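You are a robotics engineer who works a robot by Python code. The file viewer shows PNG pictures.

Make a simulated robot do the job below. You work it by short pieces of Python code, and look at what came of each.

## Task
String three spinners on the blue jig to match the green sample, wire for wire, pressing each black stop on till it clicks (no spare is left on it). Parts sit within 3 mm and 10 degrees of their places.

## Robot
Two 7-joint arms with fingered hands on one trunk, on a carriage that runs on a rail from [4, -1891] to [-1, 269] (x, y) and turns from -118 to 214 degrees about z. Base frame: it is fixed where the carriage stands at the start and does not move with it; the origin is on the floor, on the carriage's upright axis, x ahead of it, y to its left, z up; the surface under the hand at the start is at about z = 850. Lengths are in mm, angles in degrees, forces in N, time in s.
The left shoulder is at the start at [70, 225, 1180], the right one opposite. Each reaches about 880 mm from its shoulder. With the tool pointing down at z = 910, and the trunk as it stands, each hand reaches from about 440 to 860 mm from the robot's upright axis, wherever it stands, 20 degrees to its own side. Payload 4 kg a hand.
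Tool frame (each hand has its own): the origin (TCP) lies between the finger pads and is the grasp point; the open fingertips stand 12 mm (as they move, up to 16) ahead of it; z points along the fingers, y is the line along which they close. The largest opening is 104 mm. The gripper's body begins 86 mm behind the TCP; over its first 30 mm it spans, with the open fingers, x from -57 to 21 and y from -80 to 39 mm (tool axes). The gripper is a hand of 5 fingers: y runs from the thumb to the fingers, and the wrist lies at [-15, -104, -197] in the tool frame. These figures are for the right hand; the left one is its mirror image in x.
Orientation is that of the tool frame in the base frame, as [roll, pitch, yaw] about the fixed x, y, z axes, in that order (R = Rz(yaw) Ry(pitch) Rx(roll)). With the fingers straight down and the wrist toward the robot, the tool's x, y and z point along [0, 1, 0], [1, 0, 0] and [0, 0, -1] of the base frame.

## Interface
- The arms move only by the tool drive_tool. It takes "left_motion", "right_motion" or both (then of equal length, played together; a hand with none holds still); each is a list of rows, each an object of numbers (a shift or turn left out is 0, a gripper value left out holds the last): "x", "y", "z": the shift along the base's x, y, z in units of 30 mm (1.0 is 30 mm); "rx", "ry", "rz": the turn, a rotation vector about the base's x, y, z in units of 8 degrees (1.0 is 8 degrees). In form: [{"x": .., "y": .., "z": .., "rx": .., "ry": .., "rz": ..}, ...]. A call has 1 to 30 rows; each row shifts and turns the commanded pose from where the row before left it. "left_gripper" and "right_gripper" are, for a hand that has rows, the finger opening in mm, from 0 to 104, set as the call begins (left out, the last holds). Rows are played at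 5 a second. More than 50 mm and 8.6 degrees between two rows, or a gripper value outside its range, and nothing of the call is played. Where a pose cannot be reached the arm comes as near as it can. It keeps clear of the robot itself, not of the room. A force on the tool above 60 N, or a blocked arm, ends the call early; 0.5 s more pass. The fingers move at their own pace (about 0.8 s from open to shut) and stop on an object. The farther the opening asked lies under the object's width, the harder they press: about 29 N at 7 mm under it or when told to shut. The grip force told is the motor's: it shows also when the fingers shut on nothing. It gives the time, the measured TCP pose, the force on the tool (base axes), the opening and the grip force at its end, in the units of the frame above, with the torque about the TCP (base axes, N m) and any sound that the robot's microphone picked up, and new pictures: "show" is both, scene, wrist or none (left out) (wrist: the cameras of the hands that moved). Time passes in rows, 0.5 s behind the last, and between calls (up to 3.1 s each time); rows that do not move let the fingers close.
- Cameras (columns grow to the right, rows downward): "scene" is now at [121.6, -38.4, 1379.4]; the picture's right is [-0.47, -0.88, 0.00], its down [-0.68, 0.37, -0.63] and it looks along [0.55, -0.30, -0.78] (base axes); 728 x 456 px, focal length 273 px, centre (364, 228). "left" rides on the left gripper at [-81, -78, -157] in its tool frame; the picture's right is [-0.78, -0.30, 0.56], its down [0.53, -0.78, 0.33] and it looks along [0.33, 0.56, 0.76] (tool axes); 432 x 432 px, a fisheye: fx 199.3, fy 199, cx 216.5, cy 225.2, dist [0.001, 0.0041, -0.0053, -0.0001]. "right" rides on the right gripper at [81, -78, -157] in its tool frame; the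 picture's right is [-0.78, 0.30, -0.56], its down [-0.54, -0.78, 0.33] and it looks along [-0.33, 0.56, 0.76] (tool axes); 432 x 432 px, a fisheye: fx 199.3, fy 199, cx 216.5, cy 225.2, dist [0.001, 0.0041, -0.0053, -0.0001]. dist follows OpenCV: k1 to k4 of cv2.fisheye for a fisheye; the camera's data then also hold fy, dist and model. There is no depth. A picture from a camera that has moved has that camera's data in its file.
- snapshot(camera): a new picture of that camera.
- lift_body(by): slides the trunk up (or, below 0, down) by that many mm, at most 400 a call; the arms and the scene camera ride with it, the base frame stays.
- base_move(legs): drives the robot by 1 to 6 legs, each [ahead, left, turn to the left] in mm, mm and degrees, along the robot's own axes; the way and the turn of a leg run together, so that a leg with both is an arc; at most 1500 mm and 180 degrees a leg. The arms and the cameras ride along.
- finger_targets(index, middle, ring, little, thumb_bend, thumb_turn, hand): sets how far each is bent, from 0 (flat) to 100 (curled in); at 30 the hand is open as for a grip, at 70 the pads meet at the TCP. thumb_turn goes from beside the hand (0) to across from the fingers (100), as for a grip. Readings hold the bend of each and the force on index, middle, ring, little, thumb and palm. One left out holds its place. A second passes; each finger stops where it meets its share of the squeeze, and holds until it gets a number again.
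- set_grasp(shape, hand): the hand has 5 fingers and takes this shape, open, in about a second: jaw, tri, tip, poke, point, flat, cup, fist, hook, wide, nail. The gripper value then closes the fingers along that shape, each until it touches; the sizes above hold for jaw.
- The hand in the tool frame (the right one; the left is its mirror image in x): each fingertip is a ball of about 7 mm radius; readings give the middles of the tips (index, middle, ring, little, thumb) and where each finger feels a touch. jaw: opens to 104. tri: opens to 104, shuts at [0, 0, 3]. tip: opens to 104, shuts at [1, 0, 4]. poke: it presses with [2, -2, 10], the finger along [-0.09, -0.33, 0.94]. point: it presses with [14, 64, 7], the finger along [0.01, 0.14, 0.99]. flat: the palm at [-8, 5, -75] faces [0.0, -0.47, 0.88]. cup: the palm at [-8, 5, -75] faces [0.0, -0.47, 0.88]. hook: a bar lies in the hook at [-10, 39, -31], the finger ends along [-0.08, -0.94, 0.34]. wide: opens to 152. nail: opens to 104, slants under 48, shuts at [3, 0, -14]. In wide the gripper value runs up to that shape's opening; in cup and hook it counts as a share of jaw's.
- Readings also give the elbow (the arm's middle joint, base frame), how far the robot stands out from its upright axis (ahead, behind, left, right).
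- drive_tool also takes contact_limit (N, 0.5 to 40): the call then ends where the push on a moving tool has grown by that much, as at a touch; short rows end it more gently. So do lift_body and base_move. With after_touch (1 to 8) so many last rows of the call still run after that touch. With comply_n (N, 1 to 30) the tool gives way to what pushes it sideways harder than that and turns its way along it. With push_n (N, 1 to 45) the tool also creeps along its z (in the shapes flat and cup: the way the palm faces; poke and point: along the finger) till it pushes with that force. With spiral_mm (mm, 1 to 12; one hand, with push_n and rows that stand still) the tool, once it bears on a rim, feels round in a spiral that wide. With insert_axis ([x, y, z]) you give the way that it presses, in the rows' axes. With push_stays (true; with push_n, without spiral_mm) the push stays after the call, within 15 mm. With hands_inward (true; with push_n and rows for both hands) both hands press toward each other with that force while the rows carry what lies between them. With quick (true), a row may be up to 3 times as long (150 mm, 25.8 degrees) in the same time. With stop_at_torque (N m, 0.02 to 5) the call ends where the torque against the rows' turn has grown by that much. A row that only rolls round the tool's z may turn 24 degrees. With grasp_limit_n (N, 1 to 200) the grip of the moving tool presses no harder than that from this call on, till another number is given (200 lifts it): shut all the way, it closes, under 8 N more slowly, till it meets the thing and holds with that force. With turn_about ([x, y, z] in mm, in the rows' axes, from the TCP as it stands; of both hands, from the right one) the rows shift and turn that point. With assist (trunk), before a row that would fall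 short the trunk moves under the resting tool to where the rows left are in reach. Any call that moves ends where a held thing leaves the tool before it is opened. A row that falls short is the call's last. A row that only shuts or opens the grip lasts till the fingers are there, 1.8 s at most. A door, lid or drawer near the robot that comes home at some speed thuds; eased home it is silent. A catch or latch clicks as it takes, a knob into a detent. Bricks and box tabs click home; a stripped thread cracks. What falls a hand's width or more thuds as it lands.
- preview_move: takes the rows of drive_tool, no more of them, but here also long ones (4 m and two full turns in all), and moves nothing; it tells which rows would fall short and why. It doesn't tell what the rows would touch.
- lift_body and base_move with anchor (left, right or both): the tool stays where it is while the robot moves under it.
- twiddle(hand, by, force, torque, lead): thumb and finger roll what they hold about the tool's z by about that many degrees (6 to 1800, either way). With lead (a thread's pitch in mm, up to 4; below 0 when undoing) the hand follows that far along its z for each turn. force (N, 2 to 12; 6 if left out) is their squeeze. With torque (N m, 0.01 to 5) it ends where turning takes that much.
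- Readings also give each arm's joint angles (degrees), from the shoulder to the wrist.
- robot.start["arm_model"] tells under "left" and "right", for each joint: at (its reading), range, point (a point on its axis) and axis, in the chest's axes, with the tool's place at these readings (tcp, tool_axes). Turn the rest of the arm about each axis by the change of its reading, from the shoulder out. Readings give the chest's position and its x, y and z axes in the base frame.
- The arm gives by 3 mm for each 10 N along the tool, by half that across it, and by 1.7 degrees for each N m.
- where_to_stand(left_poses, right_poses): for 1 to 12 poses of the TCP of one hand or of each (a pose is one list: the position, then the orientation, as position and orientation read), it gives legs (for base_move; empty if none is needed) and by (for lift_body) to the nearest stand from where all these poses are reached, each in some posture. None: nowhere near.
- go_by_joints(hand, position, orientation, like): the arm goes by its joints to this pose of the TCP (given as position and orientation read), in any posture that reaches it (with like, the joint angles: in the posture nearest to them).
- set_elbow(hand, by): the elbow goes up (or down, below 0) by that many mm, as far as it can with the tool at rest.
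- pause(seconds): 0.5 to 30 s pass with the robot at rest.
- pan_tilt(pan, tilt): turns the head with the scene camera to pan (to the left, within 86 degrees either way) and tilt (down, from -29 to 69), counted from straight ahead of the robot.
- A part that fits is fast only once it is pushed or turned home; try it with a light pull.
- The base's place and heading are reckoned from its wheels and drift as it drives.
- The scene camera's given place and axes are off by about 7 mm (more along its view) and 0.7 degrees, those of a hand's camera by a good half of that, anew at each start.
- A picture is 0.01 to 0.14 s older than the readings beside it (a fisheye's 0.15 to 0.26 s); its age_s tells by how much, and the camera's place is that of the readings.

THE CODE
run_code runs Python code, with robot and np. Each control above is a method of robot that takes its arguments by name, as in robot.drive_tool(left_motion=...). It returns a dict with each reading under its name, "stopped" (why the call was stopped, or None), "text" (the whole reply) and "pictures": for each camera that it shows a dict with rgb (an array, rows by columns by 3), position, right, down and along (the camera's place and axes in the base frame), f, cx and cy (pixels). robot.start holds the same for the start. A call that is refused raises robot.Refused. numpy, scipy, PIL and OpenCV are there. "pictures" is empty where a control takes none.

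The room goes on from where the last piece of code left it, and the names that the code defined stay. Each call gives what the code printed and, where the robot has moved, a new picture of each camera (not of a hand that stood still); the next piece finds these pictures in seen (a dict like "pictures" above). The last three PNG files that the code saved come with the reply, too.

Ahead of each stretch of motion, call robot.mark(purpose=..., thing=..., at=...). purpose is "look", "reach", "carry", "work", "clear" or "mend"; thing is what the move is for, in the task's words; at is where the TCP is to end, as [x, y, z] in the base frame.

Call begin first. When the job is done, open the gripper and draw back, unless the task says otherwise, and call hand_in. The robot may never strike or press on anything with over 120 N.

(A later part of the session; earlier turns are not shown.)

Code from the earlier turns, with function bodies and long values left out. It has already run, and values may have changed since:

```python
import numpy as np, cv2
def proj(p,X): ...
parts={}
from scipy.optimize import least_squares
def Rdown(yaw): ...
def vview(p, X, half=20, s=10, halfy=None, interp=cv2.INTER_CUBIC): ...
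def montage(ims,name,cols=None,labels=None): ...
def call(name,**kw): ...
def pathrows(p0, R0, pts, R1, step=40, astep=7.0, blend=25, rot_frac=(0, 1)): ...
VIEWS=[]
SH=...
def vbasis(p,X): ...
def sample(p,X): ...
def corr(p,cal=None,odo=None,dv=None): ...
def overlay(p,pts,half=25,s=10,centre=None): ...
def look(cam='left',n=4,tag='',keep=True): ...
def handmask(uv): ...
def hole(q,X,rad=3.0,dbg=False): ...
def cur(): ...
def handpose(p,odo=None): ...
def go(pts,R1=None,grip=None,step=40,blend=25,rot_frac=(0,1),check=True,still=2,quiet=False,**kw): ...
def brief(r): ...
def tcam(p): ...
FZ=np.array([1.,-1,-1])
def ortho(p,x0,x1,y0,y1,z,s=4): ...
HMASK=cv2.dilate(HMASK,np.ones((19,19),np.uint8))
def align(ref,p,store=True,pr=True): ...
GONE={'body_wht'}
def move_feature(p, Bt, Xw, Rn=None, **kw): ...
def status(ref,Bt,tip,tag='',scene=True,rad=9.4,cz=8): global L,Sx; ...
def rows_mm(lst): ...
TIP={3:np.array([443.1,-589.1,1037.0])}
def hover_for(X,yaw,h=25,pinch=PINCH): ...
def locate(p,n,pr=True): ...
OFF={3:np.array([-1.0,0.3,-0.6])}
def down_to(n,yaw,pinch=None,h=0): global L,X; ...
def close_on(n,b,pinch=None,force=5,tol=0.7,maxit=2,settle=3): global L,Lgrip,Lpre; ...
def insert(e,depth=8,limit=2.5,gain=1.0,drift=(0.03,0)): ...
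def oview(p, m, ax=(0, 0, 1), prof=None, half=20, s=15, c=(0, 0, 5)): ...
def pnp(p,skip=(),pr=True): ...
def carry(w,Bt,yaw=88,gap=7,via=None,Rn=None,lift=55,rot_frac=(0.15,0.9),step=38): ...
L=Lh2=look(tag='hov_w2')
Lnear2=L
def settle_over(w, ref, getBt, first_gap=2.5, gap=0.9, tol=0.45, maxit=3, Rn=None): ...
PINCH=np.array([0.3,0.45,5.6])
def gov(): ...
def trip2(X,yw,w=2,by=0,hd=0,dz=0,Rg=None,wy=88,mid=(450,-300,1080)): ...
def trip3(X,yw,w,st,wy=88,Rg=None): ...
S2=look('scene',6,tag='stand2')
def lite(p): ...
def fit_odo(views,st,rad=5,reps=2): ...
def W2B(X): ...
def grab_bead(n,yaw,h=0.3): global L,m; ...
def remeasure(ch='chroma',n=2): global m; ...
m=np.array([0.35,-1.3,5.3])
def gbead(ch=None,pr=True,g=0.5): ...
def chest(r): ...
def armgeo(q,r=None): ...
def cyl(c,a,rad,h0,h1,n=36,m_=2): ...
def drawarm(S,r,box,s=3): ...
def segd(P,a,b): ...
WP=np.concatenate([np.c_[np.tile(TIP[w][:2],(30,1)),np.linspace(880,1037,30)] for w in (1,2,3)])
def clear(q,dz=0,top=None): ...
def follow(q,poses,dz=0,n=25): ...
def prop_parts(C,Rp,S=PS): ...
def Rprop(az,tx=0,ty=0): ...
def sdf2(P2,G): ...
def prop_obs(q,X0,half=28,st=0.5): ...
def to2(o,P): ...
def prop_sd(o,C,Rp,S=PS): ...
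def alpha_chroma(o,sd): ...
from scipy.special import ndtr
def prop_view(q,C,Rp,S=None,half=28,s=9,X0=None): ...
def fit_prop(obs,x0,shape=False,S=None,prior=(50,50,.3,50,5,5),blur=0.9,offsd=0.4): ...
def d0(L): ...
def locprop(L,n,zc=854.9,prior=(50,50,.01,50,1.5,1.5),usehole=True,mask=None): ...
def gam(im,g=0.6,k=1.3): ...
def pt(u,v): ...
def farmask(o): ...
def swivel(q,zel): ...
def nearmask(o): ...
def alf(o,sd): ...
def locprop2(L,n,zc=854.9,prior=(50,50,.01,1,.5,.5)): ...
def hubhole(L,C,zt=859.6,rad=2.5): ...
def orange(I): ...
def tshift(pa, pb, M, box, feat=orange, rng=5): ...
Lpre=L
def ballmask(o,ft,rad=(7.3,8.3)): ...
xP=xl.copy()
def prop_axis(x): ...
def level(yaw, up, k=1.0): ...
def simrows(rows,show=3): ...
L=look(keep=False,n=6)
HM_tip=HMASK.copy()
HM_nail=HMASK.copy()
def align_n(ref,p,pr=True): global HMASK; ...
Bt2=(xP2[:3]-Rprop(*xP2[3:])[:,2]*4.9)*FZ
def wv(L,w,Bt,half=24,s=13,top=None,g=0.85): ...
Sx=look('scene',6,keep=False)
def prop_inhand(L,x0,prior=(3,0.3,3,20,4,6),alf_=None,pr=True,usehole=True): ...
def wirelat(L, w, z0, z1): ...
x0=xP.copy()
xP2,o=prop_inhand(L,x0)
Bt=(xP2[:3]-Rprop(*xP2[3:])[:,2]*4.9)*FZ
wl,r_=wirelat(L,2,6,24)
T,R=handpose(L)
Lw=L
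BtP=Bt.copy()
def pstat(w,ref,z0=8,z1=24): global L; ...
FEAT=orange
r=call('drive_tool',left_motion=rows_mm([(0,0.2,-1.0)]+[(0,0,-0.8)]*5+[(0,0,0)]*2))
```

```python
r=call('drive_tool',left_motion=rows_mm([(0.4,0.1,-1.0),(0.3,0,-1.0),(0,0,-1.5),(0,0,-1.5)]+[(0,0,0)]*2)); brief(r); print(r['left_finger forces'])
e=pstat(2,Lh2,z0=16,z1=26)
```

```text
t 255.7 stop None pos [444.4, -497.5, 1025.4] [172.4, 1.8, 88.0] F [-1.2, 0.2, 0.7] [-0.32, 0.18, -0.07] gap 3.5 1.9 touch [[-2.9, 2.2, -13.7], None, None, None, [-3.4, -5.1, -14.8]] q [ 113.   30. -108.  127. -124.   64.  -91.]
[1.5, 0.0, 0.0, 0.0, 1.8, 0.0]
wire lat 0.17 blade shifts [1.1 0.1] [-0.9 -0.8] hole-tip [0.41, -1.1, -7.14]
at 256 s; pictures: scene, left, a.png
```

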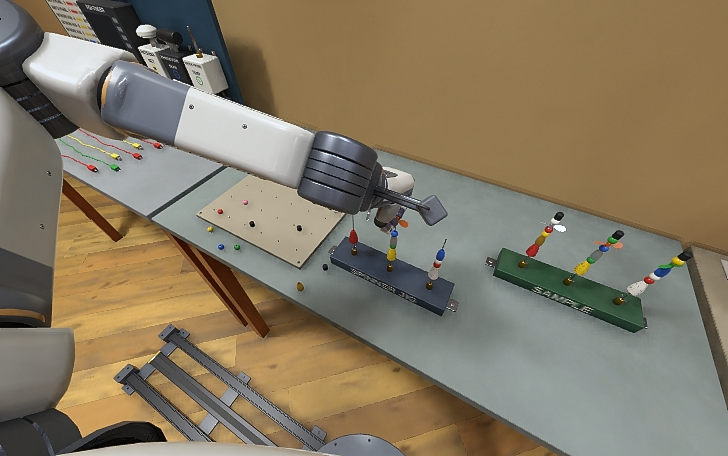

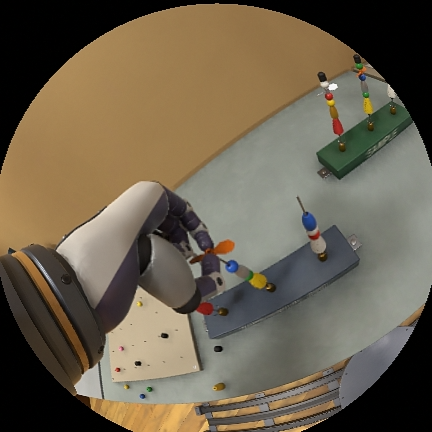

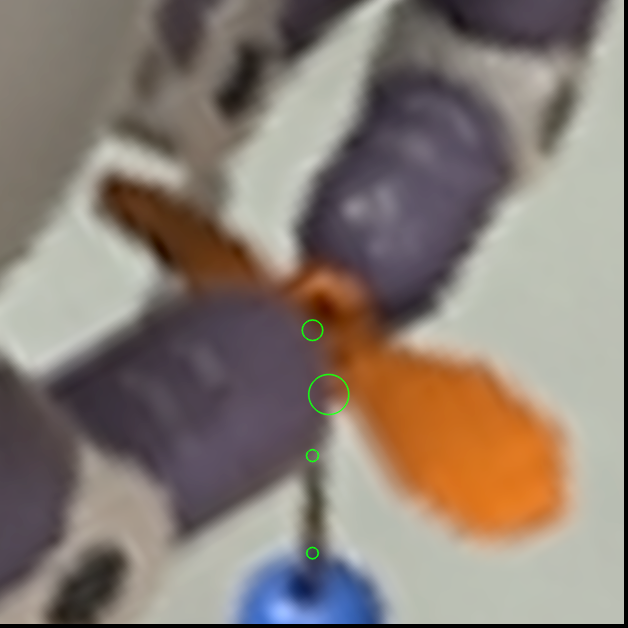

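```python
r=call('drive_tool',left_motion=rows_mm([(-0.2,0.6,-1.5),(0,0.1,-2.5),(0,0,-3),(0,0,-4),(0,0,-4)]+[(0,0,0)]*2),contact_limit=3); brief(r); print(r['left_finger forces'])
e=pstat(2,Lh2,z0=0,z1=6)
```

```text
t 257.3 stop None pos [445.0, -494.9, 1009.5] [172.4, 1.7, 88.0] F [0.2, 0.0, -0.4] [0.49, 0.11, -0.21] gap 3.5 2.6 touch [[-2.8, 2.1, -14.0], None, None, None, [-3.7, -4.5, -15.6]] q [ 111.   30. -109.  128. -127.   64.  -90.]
[1.8, 0.0, 0.0, 0.1, 1.5, 0.0]
wire lat -0.12 blade shifts [ 2.  -0.9] [-0.8  0.3] hole-tip [0.03, -0.29, -22.54]
at 257 s; pictures: scene, left, a.png
```

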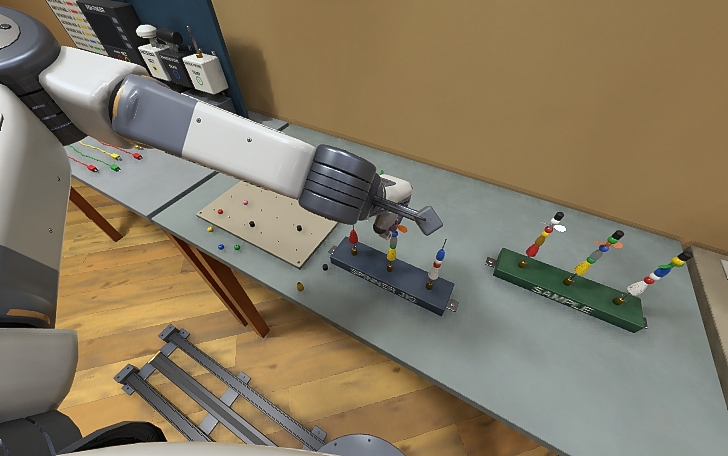

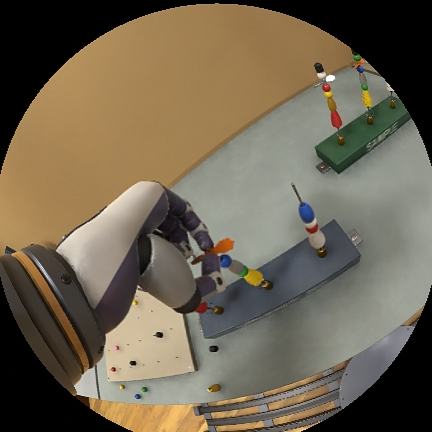

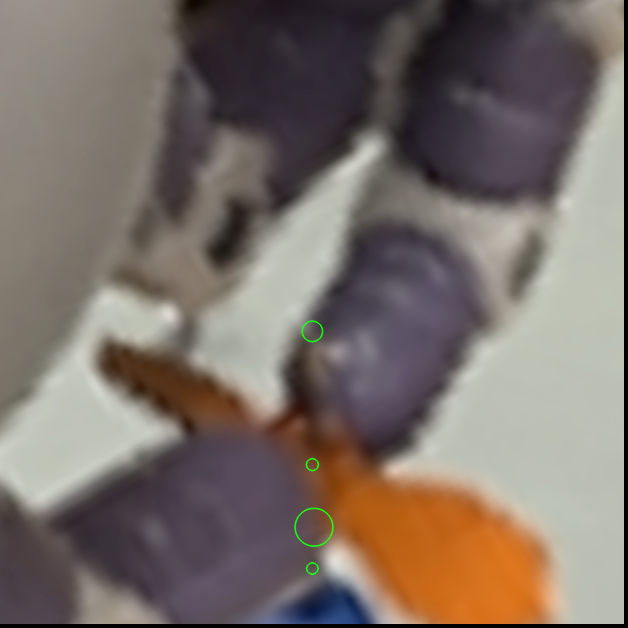

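```python
p0,R0=cur()
robot.mark(purpose='clear',thing='orange propeller',at=[p0[0],p0[1],1078])
up=1078-p0[2]
rows=rows_mm([(0,0,0),(0,0,0),(0,0,6),(0,0,14),(0,0,16)]); rows+=pathrows(p0+[0,0,36],R0,[p0+[0,4,up]],Rdown(88),18)
r=call('drive_tool',left_motion=rows,left_gripper=22); brief(r)
Sx=look('scene',5,keep=False); im1=overlay(Sx,[(TIP[2],0.5)],70,6,centre=(441,-490,975))
H=W2B(hover_for(parts['grn2'],122,25,PINCH))
robot.mark(purpose='reach',thing='green bead',at=list(H))
r=call('set_grasp',shape='tip',hand='left')
r=go([(410,-330,1082),(H[0]+8,H[1]-12,H[2]+60),H],122,grip=19,step=45,blend=60,still=3,rot_frac=(0.1,0.85)); print(r['left_elbow'])
L=look(tag='hov_grn2'); pnp(L,skip=('grn2',)); X=locate(L,'grn2')
montage([overlay(L,[(X,6.65)],42,10),im1],'a.png')
```

```text
t 259.9 stop None pos [443.9, -492.4, 1079.6] [179.9, 0.0, 88.3] F [-0.1, 0.9, 0.1] None gap 22.1 0.0 touch None q [ 120.   30. -104.  120. -102.   65. -105.]
t 263.9 stop None pos [332.9, -142.9, 889.0] [-179.8, -0.3, 121.7] F [0.6, 0.8, 0.2] [0.26, 0.01, -0.27] gap 16.7 0.0 touch None q [ 103.   80. -122.  122. -135.   54. -109.]
[-54.6, -87.8, 1186.0]
pnp {'yel1': 0.26, 'pink': 0.3, 'stop1': 0.08, 'stop2': 0.15} pins [0.34 0.18 0.21 0.64 0.11 0.23 0.09 0.31 0.13 0.12 0.08 0.1 ] dv [ 0.11  0.01  0.87  0.01  0.02 -0.04] sd [0.19 0.17 0.27]
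grn2 at [ 330.9 -143.2  856.7] was [ 330.5 -142.9  856.7] in tool [0.4, -1.21, 30.96]
at 264 s; pictures: scene, left, a.png
```

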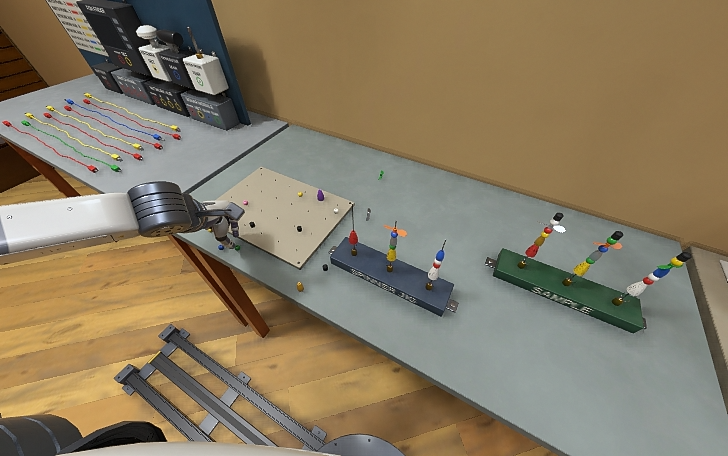

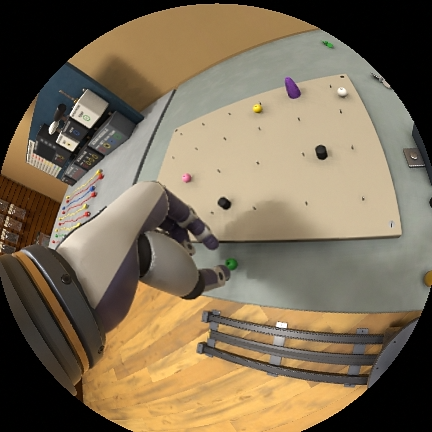

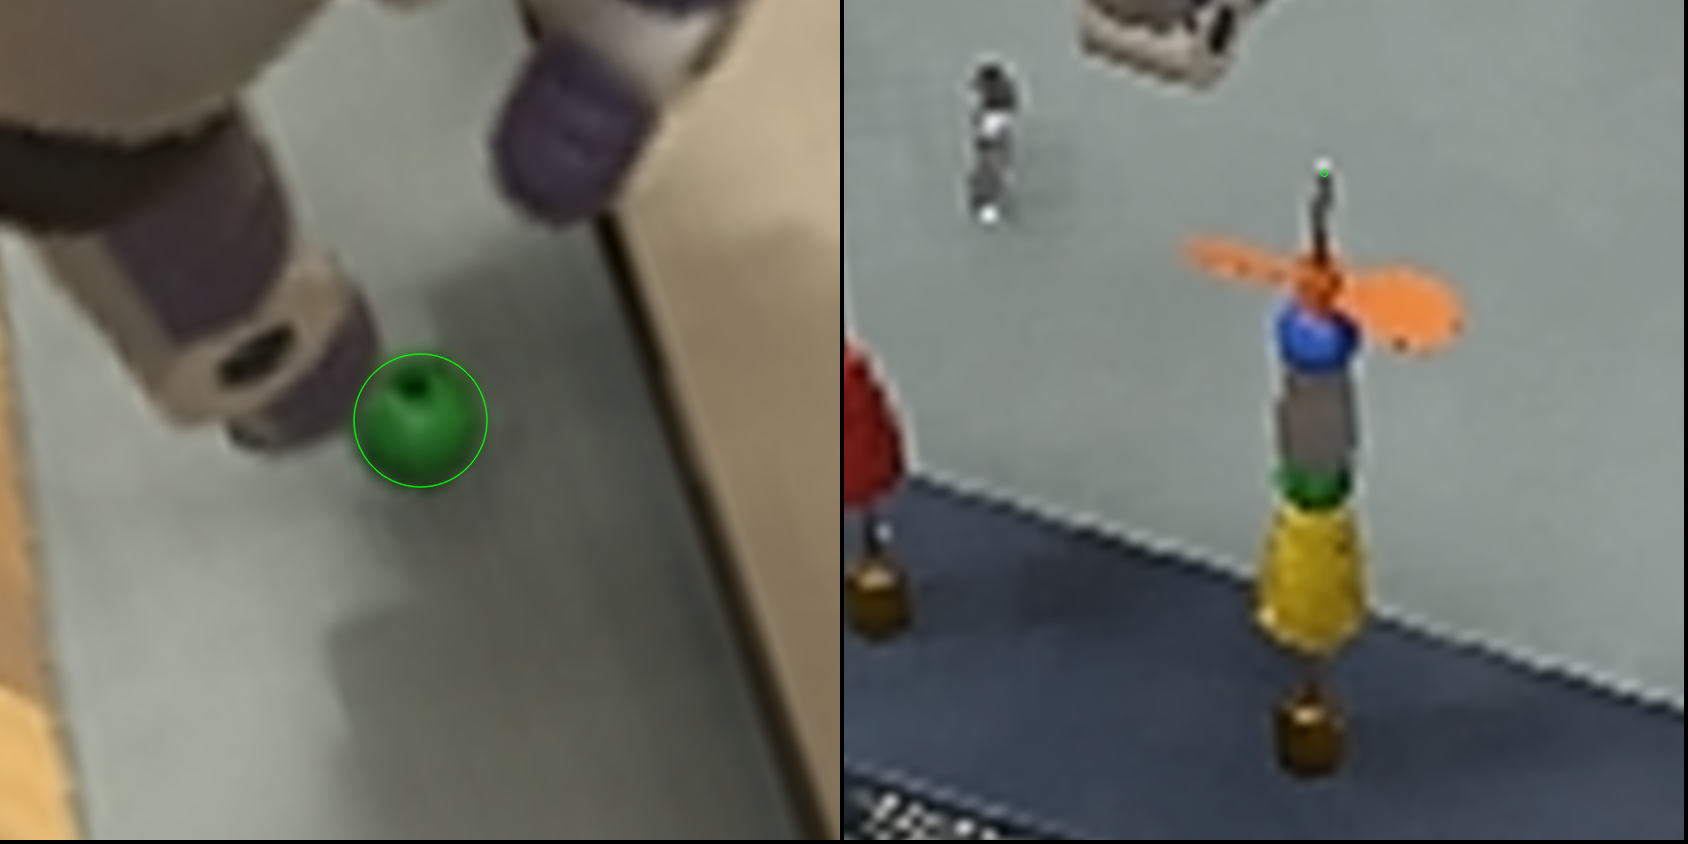

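```python
parts['grn2']=(X+parts['grn2'])/2
def grab_bead(n,yaw,h=0.5,force=4):
    global m,L
    robot.mark(purpose='reach',thing={'blu':'blue','grn':'green','yel':'yellow','red':'red','wht':'white'}[n[:3]]+' bead',at=list(W2B(parts[n]+[0,0,5.6])))
    b=down_to(n,yaw,PINCH,h); X=locate(L,n); T,R=handpose(L)
    if np.linalg.norm(X-parts[n])>1.5: print('moved?'); montage([overlay(L,[(X,6.65)],30,10)],'a.png'); return None
    parts[n]=(parts[n]+X)/2; b=R.T@(parts[n]-T)
    b,c=close_on(n,b,PINCH+[0,-0.2,0.3],force=force,tol=0.9,maxit=1)
    m=np.array([b[0],b[1],b[2]]); m0=m.copy(); remeasure(); Bt=gbead()
    montage([oview(Lpre,m0,prof=SH['bead']),oview(L,m,prof=SH['bead'])],'a.png'); return Bt
Bt=grab_bead('grn2',122)
```

```text
shift [-1.85, -0.54, -24.85]
t 265.9 stop stopped in row 7 (left hand): the force on the tool changed by as much as was asked; the commanded pose now lies on the row's line, as far along as the tool got pos [330.5, -143.9, 863.6] [179.6, 0.2, 122.1] F [-1.3, 0.3, 0.6] [0.61, -0.31, 1.52] gap 20.0 0.0 touch [None, None, None, None, [-4.3, -21.2, 11.4]] q [  99.   80. -123.  121. -141.   52. -104.]
  >> stopped in row 7 (left hand): the force on the tool changed by as much as was asked; the commanded pose now lies on the row's line, as far along as the tool got
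pnp {'yel1': 0.28, 'pink': 0.31, 'stop1': 0.07, 'stop2': 0.26} pins [0.13 0.42 0.29 0.04 0.27 0.3  0.32 0.33 0.14 0.03 0.1  0.13] dv [ 0.22 -1.11  0.07  0.02  0.02 -0.06] sd [0.2  0.16 0.25]
part in tool (map) [0.09, 1.34, 5.2]
grn2 at [ 330.5 -143.   856.7] was [ 330.7 -143.1  856.7] in tool [0.27, 1.21, 5.2]
centred by [0.92, 0.45, 0.71]
now in tool [0.04, 0.19, 5.17]
t 268.0 stop None pos [330.8, -143.9, 862.5] [179.6, 0.2, 122.1] F [-0.4, 1.1, 0.0] [0.15, -0.16, 0.27] gap 7.6 3.4 touch [[-1.0, 4.6, 4.9], None, None, None, [0.0, -7.2, 4.1]] q [  99.   80. -123.  121. -141.   52. -104.]
[[-1.0, 9.4, 3.6], [7.4, -3.8, -54.1], [24.0, -6.2, -60.3], [36.3, -8.3, -66.2], [0.5, -12.6, 3.3]]
old place in tool [0.02, 0.26, 5.2]
touch mid [-0.5 -1.3  4.5]
m [ 1.4 -0.6  5.2]
  in hand [-0.0, 0.01] [0.54, 0.67] top hole 0.3 -2.84 tilt -0.13 -0.22
at 268 s; pictures: scene, left, a.png
```

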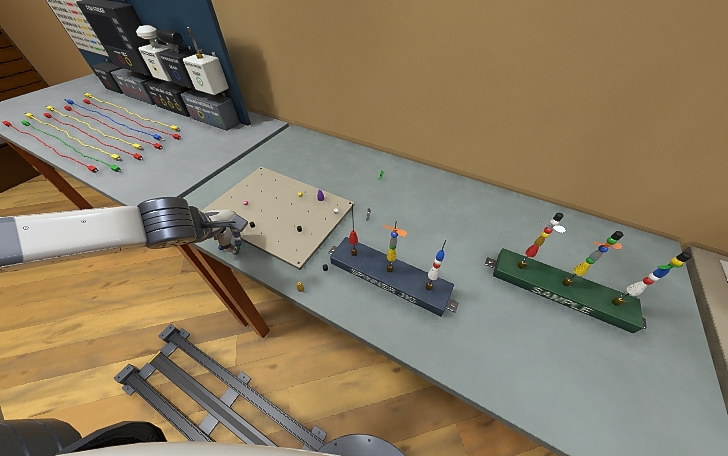

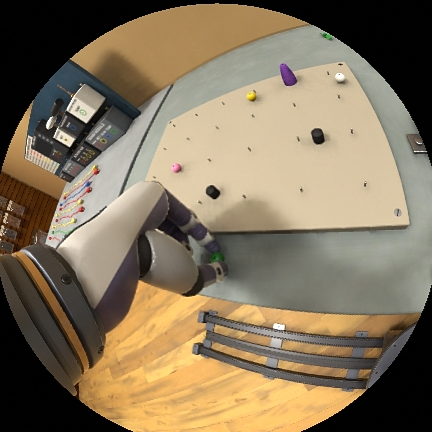

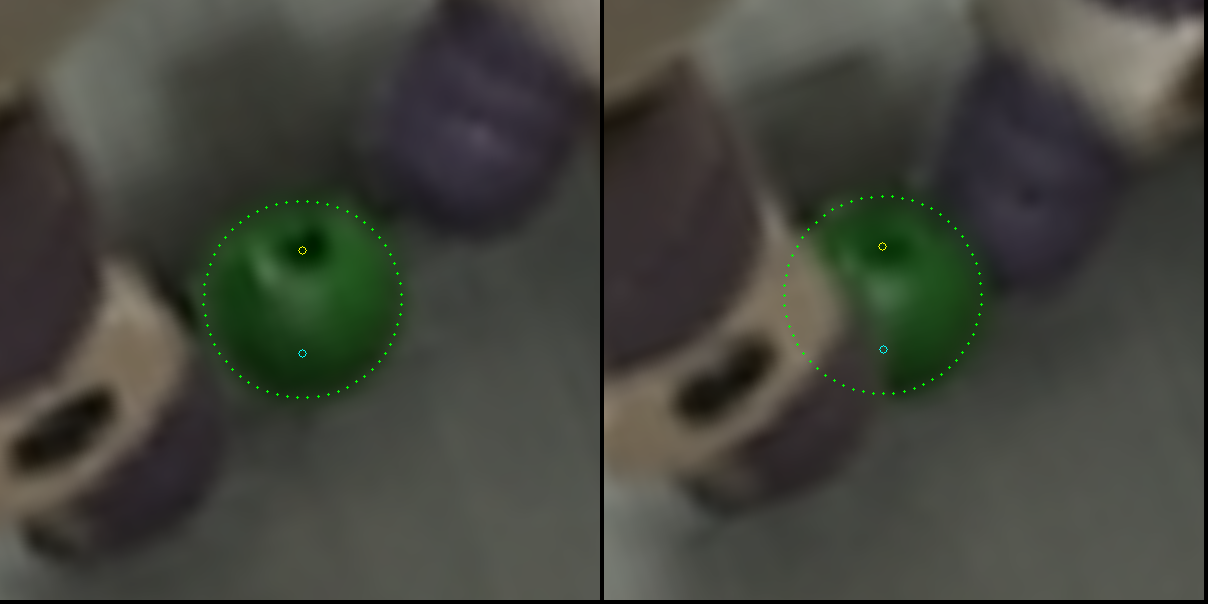

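```python
GONE.add('grn2'); Lg2=L
OFF[2]=np.array([0.8,-0.6,0.0])
robot.mark(purpose='carry',thing='green bead to wire 2',at=[441.8,-499.4,1051])
r=carry(2,Bt,88,gap=7,via=[(390,-310,1080),(432,-455,1090)],lift=55); print(r['left_fingertips'],r['left_finger forces'])
L=look(keep=False); Bt=gbead(); e=status(Lnear2,Bt,TIP[2],scene=False); print('wire lat',wirelat(L,2,8,18)[0])
montage([oview(Lg2,m,prof=SH['bead']),oview(L,m,prof=SH['bead'])],'a.png')
```

```text
t 271.9 stop None pos [443.6, -499.8, 1056.4] [-180.0, -0.2, 88.1] F [-1.2, -0.4, 0.0] [0.2, -0.25, -0.21] gap 7.4 4.1 touch [[-1.4, 6.0, 5.3], None, None, None, [1.0, -7.2, 3.8]] q [ 115.   28. -102.  121. -108.   68. -102.]
[[-1.0, 9.4, 3.6], [8.1, -4.2, -54.9], [25.6, -5.9, -61.2], [35.8, -6.1, -67.9], [0.5, -12.6, 3.3]] [3.4, 0.0, 0.0, 0.0, 3.6, 0.0]
  in hand [0.03, 0.03] [0.38, 0.62] top hole 0.5 -3.24 tilt -0.4 0.16
align 17876 cc 0.76 [-0.05 -0.84  0.21 -0.09 -0.03 -0.02] sd [0.05 0.08 0.05 0.01 0.01 0.01]
hole-tip (world) [0.13, -0.24, 8.27] eul [-180.    -0.1   88.1]
wire lat 0.01330715757932834
at 272 s; pictures: scene, left, b.png, a.png
```

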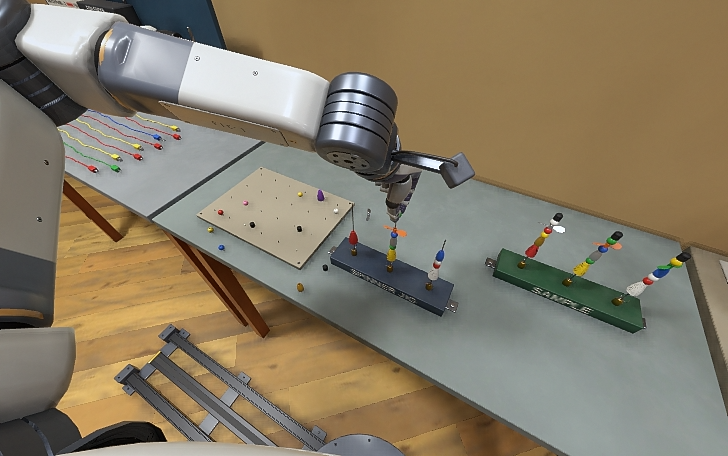

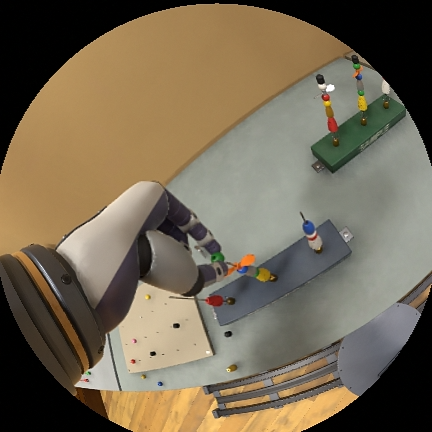

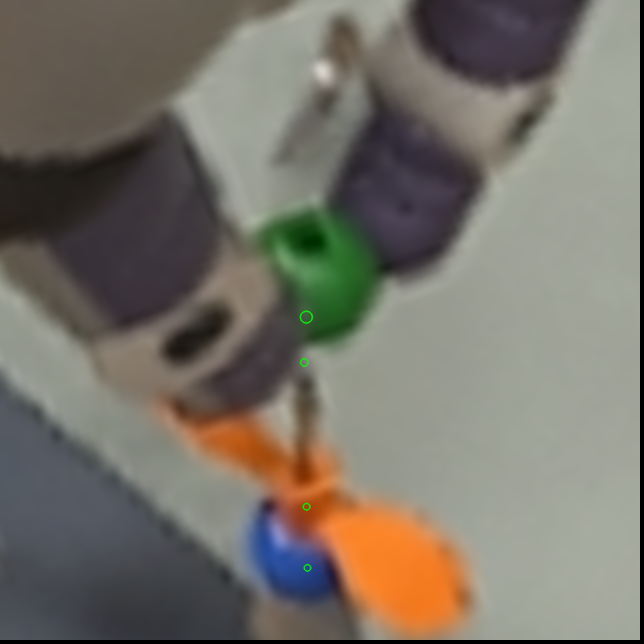

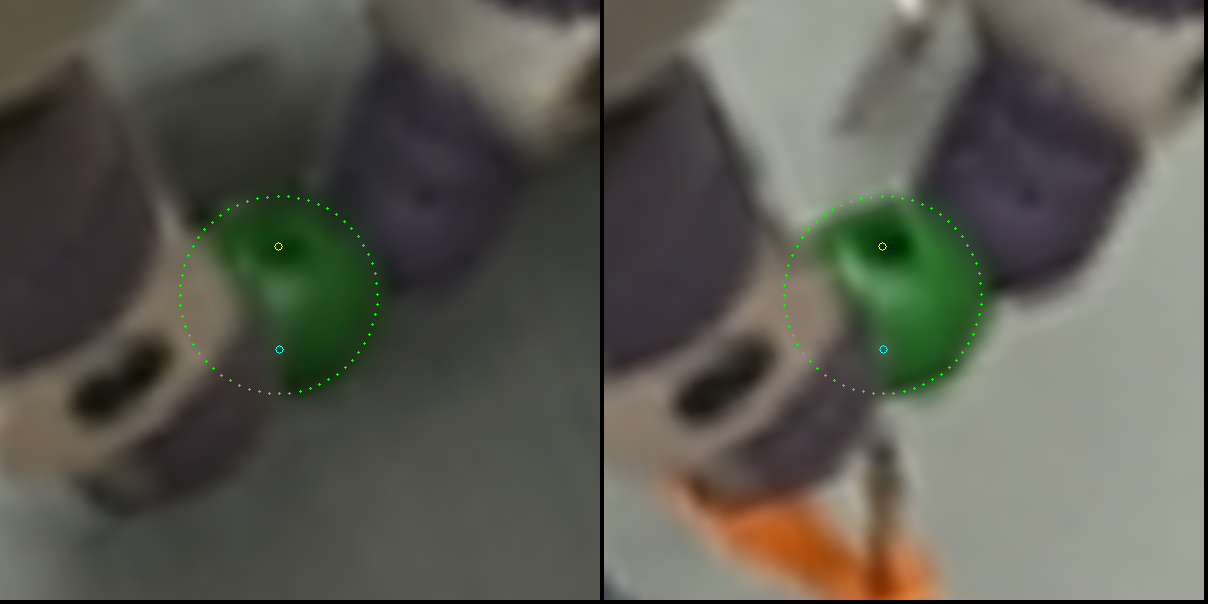

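```python
def thread_bead(w,ref,name,depth,getter=None,first_gap=1.8):
    global e,Bt
    e,Bt=settle_over(w,ref,getter or gbead,first_gap=first_gap,gap=1.0,tol=0.7,maxit=2)
    if np.hypot(e[0],e[1])>0.9: print('not centred'); return
    robot.mark(purpose='work',thing=f'thread {name} on wire {w}',at=list(W2B(TIP[w]+[0,0,Bt[2]-depth])))
    r=insert(e,depth=depth,limit=2.5,gain=0.6,drift=(0.0,0))
    return status(ref,Bt,TIP[w],scene=False)
e2=thread_bead(2,Lnear2,'green bead',17.5)
```

```text
in hand [0.04, 0.02] [0.39, 0.61] top hole 0.5 -3.24 tilt -0.39 0.16
shift [-0.15, 0.24, -6.47]
t 272.9 stop None pos [441.6, -499.9, 1049.8] [179.9, -0.2, 88.1] F [-0.3, -0.9, 0.2] [-0.14, 0.3, -0.05] gap 7.4 3.4 touch [[-1.0, 5.4, 5.4], None, None, None, [0.7, -6.7, 4.2]] q [ 114.   28. -102.  122. -109.   68. -102.]
  in hand [0.05, 0.02] [0.44, 0.57] top hole 0.4 -3.24 tilt -0.25 0.14
hole-tip [-0.3, 0.07, 1.95]
  in hand [0.04, 0.01] [0.44, 0.54] top hole 0.3 -3.24 tilt -0.16 0.12
hole-tip [0.83, 0.28, 1.05]
  in hand [0.05, 0.03] [0.39, 0.6] top hole 0.4 -3.24 tilt -0.28 0.16
hole-tip [0.27, -1.11, 0.06]
not centred
at 275 s; pictures: scene, left, a.png
```

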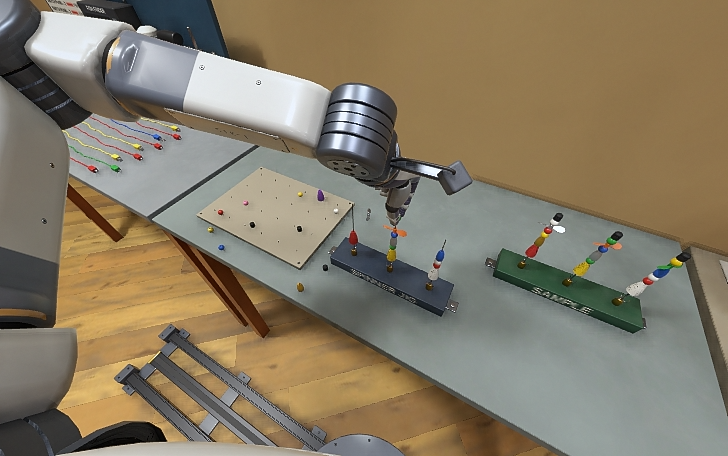

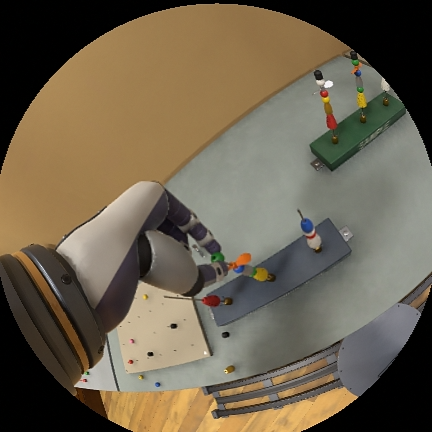

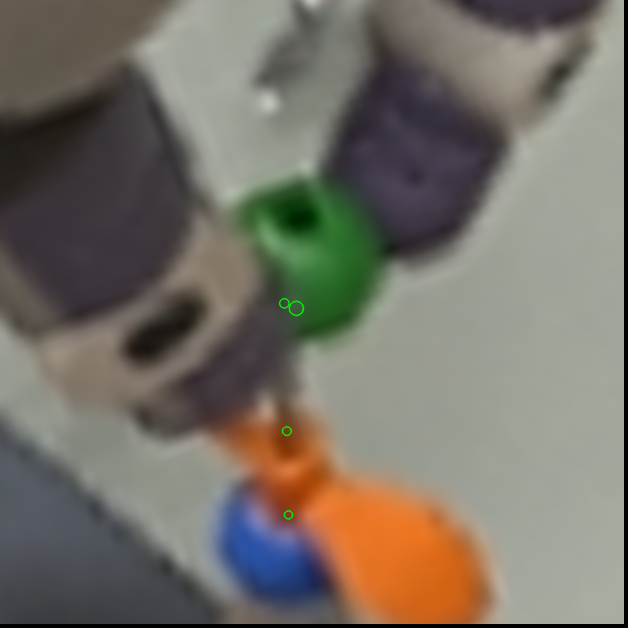

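```python
robot.mark(purpose='work',thing='thread green bead on wire 2',at=[442,-500,1031])
rows=[(-0.2,0.9,0.1),(0,0,-0.3)]+[(0,0,-0.8)]*3+[(0,0,-1.5),(0,0,-3),(0,0,-4),(0,0,-4),(0,0,-2.5),(0,0,0)]
r=call('drive_tool',left_motion=rows_mm(rows),contact_limit=2.5); brief(r)
e2=status(Lnear2,Bt,TIP[2],scene=False)
```

```text
t 276.9 stop None pos [442.4, -499.9, 1032.7] [-180.0, -0.2, 88.1] F [0.3, 0.5, -0.5] None gap 7.5 3.7 touch [[-1.6, 5.1, 5.2], None, None, None, [-0.4, -5.4, 3.6]] q [ 112.   28. -104.  122. -112.   67. -100.]
align 17363 cc 0.77 [ 0.06 -1.17  0.83  0.09  0.05 -0.07] sd [0.05 0.08 0.05 0.01 0.01 0.01]
hole-tip (world) [-0.32, 0.12, -16.1] eul [180.   -0.1  88.1]
at 277 s; pictures: scene, left, b.png
```

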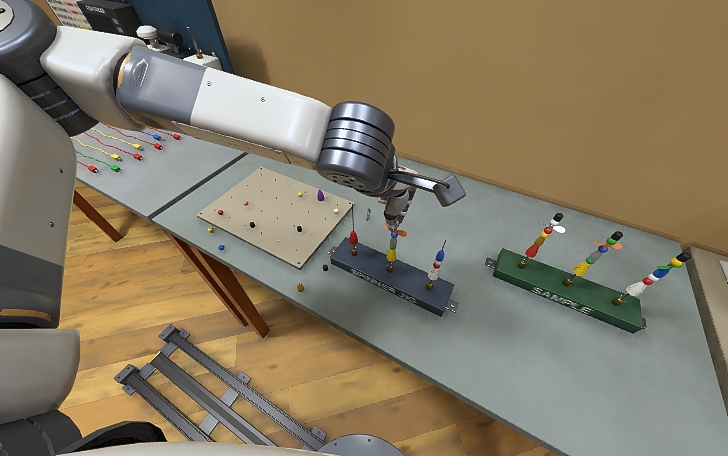

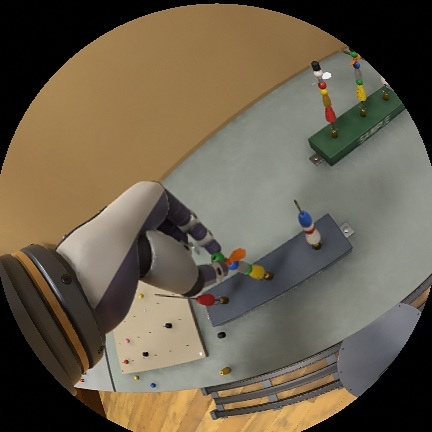

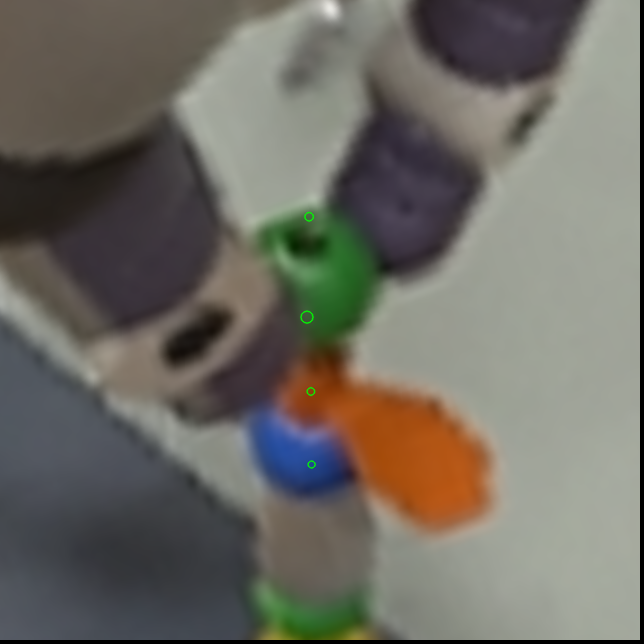

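```python
V={ (p['tag'],p['cam']):p for p in VIEWS}
ims=[];lab=[]
for n in('stop1','stop2','stop3'):
    c=[]
    for p in VIEWS:
        if p['cam']!='left': continue
        q=corr(p); uv=proj(q,parts[n])
        if np.hypot(uv[0]-216,uv[1]-225)<195 and not handmask(uv): c.append((np.linalg.norm(q['position']-parts[n]),p))
    c.sort(key=lambda t:t[0])
    for D,p in c[:4]:
        ims.append(gam(vview(corr(p),parts[n],14,14),0.55,1.6)); lab.append(f"{n} {p['tag']} {D:.0f}")
montage(ims,'a.png',cols=4,labels=lab)
q=corr(L); montage([gam(vview(q,np.array([597,y,1020.]),35,8),0.7,1.2) for y in(-750,-840)]+[gam(vview(corr(S2),np.array([597,y,1020.]),35,8),0.7,1.2) for y in(-750,-840)],'b.png')
```

```text
at 277 s; pictures: a.png
```

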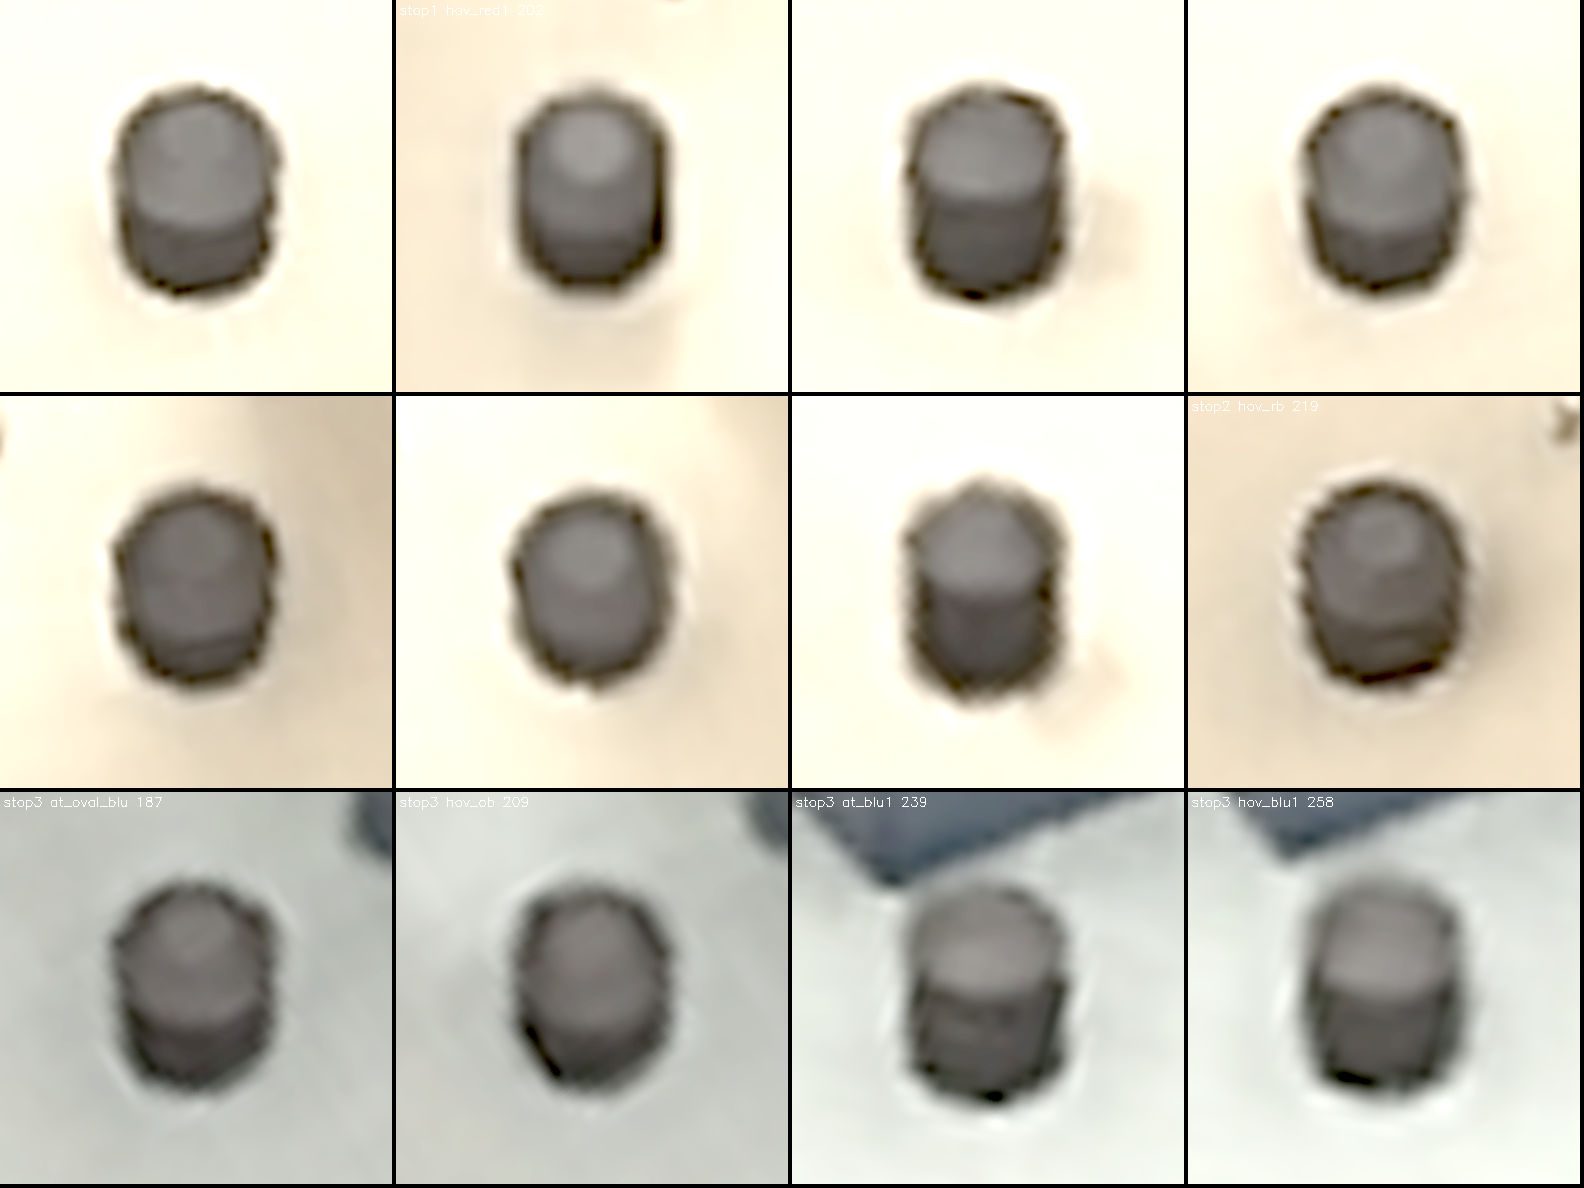

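```python
def stop_pts(C,r,hc,Ht,rt,Rp=np.eye(3)):
    t=np.linspace(0,2*np.pi,24,endpoint=False); return np.array(C)+np.concatenate([np.c_[rr*np.cos(t),rr*np.sin(t),np.full(24,z)] for rr,z in((r,0),(r,hc),(rt,Ht))])@Rp.T
def dark_alpha(o,sd):
    Y=o['I']@np.array([.299,.587,.114]); bg=np.median(Y[(sd>2.5)&(sd<4.5)]); fg=np.median(Y[(sd<-1)&(sd>-2.5)]); return np.clip((bg-Y)/(bg-fg),0,1)
OB=[]
for n,zb in(('stop1',862),('stop2',862),('stop3',850)):
    c=[]
    for p in VIEWS:
        if p['cam']!='left': continue
        q=corr(p); uv=proj(q,parts[n])
        if np.hypot(uv[0]-216,uv[1]-225)<195 and not handmask(uv): c.append((np.linalg.norm(q['position']-parts[n]),p))
    c.sort(key=lambda t:t[0])
    for D,p in c[:(5 if n!='stop3' else 2)]:
        o=prop_obs(corr(p),parts[n],half=13,st=0.4); o.update(n=n,zb=zb); sd=sdf2(to2(o,stop_pts(np.r_[parts[n][:2],zb],5.8,9,12,3)),o['G']); o['al']=dark_alpha(o,sd); o['mk']=sd<3; OB.append(o)
NS=['stop1','stop2','stop3']
def f(x):
    R=[x[10:]/0.3,(x[3:4]-3)/0.7]
    for k,o in enumerate(OB):
        i=NS.index(o['n']); C=np.r_[x[4+2*i:6+2*i],o['zb']]+x[10+2*k]*o['r']+x[11+2*k]*o['d']
        R.append((ndtr(-sdf2(to2(o,stop_pts(C,*x[:4])),o['G'])/(0.5*o['px']))-o['al'])[o['mk']]/0.15*0.4/o['px']/2)
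    return np.concatenate(R)
x0=np.r_[5.8,9,12,3,np.concatenate([parts[n][:2] for n in NS]),np.zeros(2*len(OB))]
s=least_squares(f,x0,max_nfev=15,jac=lambda x:np.stack([(f(x+e*0.03)-f(x-e*0.03))/0.06 for e in np.eye(len(x))],1)); print(s.x[:10].round(2),np.sqrt(np.diag(np.linalg.pinv(s.jac.T@s.jac)))[:10].round(2)); STP=s.x[:4].copy(); xs=s.x
with np.printoptions(precision=2): print(STP)
```

```text
[   6.    10.7   13.4    3.   447.1 -243.8  399.1 -129.7  388.3 -362.4] [0.  0.1 0.7 0.7 0.2 0.1 0.1 0.2 0.2 0.2]
[ 5.96 10.66 13.36  2.99]
at 277 s; pictures: none, as the robot has not moved
```

```python
SH['stop_old']=SH['stop']; SHS=np.array([[6,-5.35],[6,5.35],[3,7.9]])
Xs=np.array([388.3,-362.4,855.35])
im=ortho(V[('at_oval_blu','left')],360,470,-410,-310,875,6); im2=ortho(V[('hov_blu1','left')],360,470,-410,-310,875,6)
for I in(im,im2):
    for yw in(130,):
        R=Rdown(yw)
        for t in((0,0,0),(0,18,0),(0,-19,0),(0,26,0)):
            P=Xs+R@np.array(t); cv2.circle(I,(int((-310-P[1])*6),int((470-P[0])*6)),7*6,(255,0,255),1)
montage([im,im2],'a.png')
p0,R0=cur(); H=W2B(Xs+[0,0,6.5+26])
rows=pathrows(p0+[0,0,30],R0,[p0+[0,0,50],(400,-375,1085),(H[0]-6,H[1]+3,H[2]+70),H,H-[0,0,26]],Rdown(130),40,blend=45,rot_frac=(0.1,0.5))
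WP0=WP.copy(); th=np.linspace(0,2*np.pi,24,endpoint=False); ring=lambda w,z:np.c_[TIP[w][0]+23*np.cos(th),TIP[w][1]+23*np.sin(th),np.full(24,z)]
WP=np.r_[WP0,ring(2,1013)]
simrows(rows_mm([(0,0,30)])+rows,2); print(robot.preview_move(left_motion=rows_mm([(0,0,30)])+rows).get('left hand would fall short'))
```

```text
[ 442. -500. 1062.] [180.  -0.  88.] {'wrist': 205, 'fore': 208, 'flange': 112, 'hand': 45, 'cam': 175} [206.0, -194.0, 1308.0]
[ 437. -486. 1082.] [180.  -0.  88.] {'wrist': 226, 'fore': 230, 'flange': 135, 'hand': 65, 'cam': 196} [189.0, -183.0, 1314.0]
[ 421. -439. 1083.] [180.  -0. 101.] {'wrist': 237, 'fore': 238, 'flange': 141, 'hand': 66, 'cam': 199} [163.0, -166.0, 1317.0]
[ 405. -393. 1079.] [180.  -0. 116.] {'wrist': 238, 'fore': 238, 'flange': 143, 'hand': 63, 'cam': 190} [141.0, -152.0, 1316.0]
[ 394. -370. 1040.] [180.   0. 130.] {'wrist': 208, 'fore': 206, 'flange': 115, 'hand': 44, 'cam': 148} [151.0, -152.0, 1304.0]
[ 387. -364.  992.] [180.   0. 130.] {'wrist': 171, 'fore': 172, 'flange': 87, 'hand': 46, 'cam': 108} [157.0, -146.0, 1281.0]
[ 384. -362.  943.] [180.   0. 130.] {'wrist': 134, 'fore': 142, 'flange': 69, 'hand': 50, 'cam': 72} [169.0, -145.0, 1254.0]
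[ 387. -363.  894.] [180.   0. 130.] {'wrist': 103, 'fore': 116, 'flange': 62, 'hand': 46, 'cam': 36} [186.0, -151.0, 1226.0]
[ 388. -364.  862.] [180.   0. 130.] {'wrist': 95, 'fore': 107, 'flange': 61, 'hand': 46, 'cam': 21} [194.0, -154.0, 1207.0]
min {'wrist': 95, 'fore': 107, 'flange': 61, 'hand': 41, 'cam': 21} [  97.   36. -123.  127. -138.   81.  -57.]
None
at 277 s; pictures: scene, a.png
```

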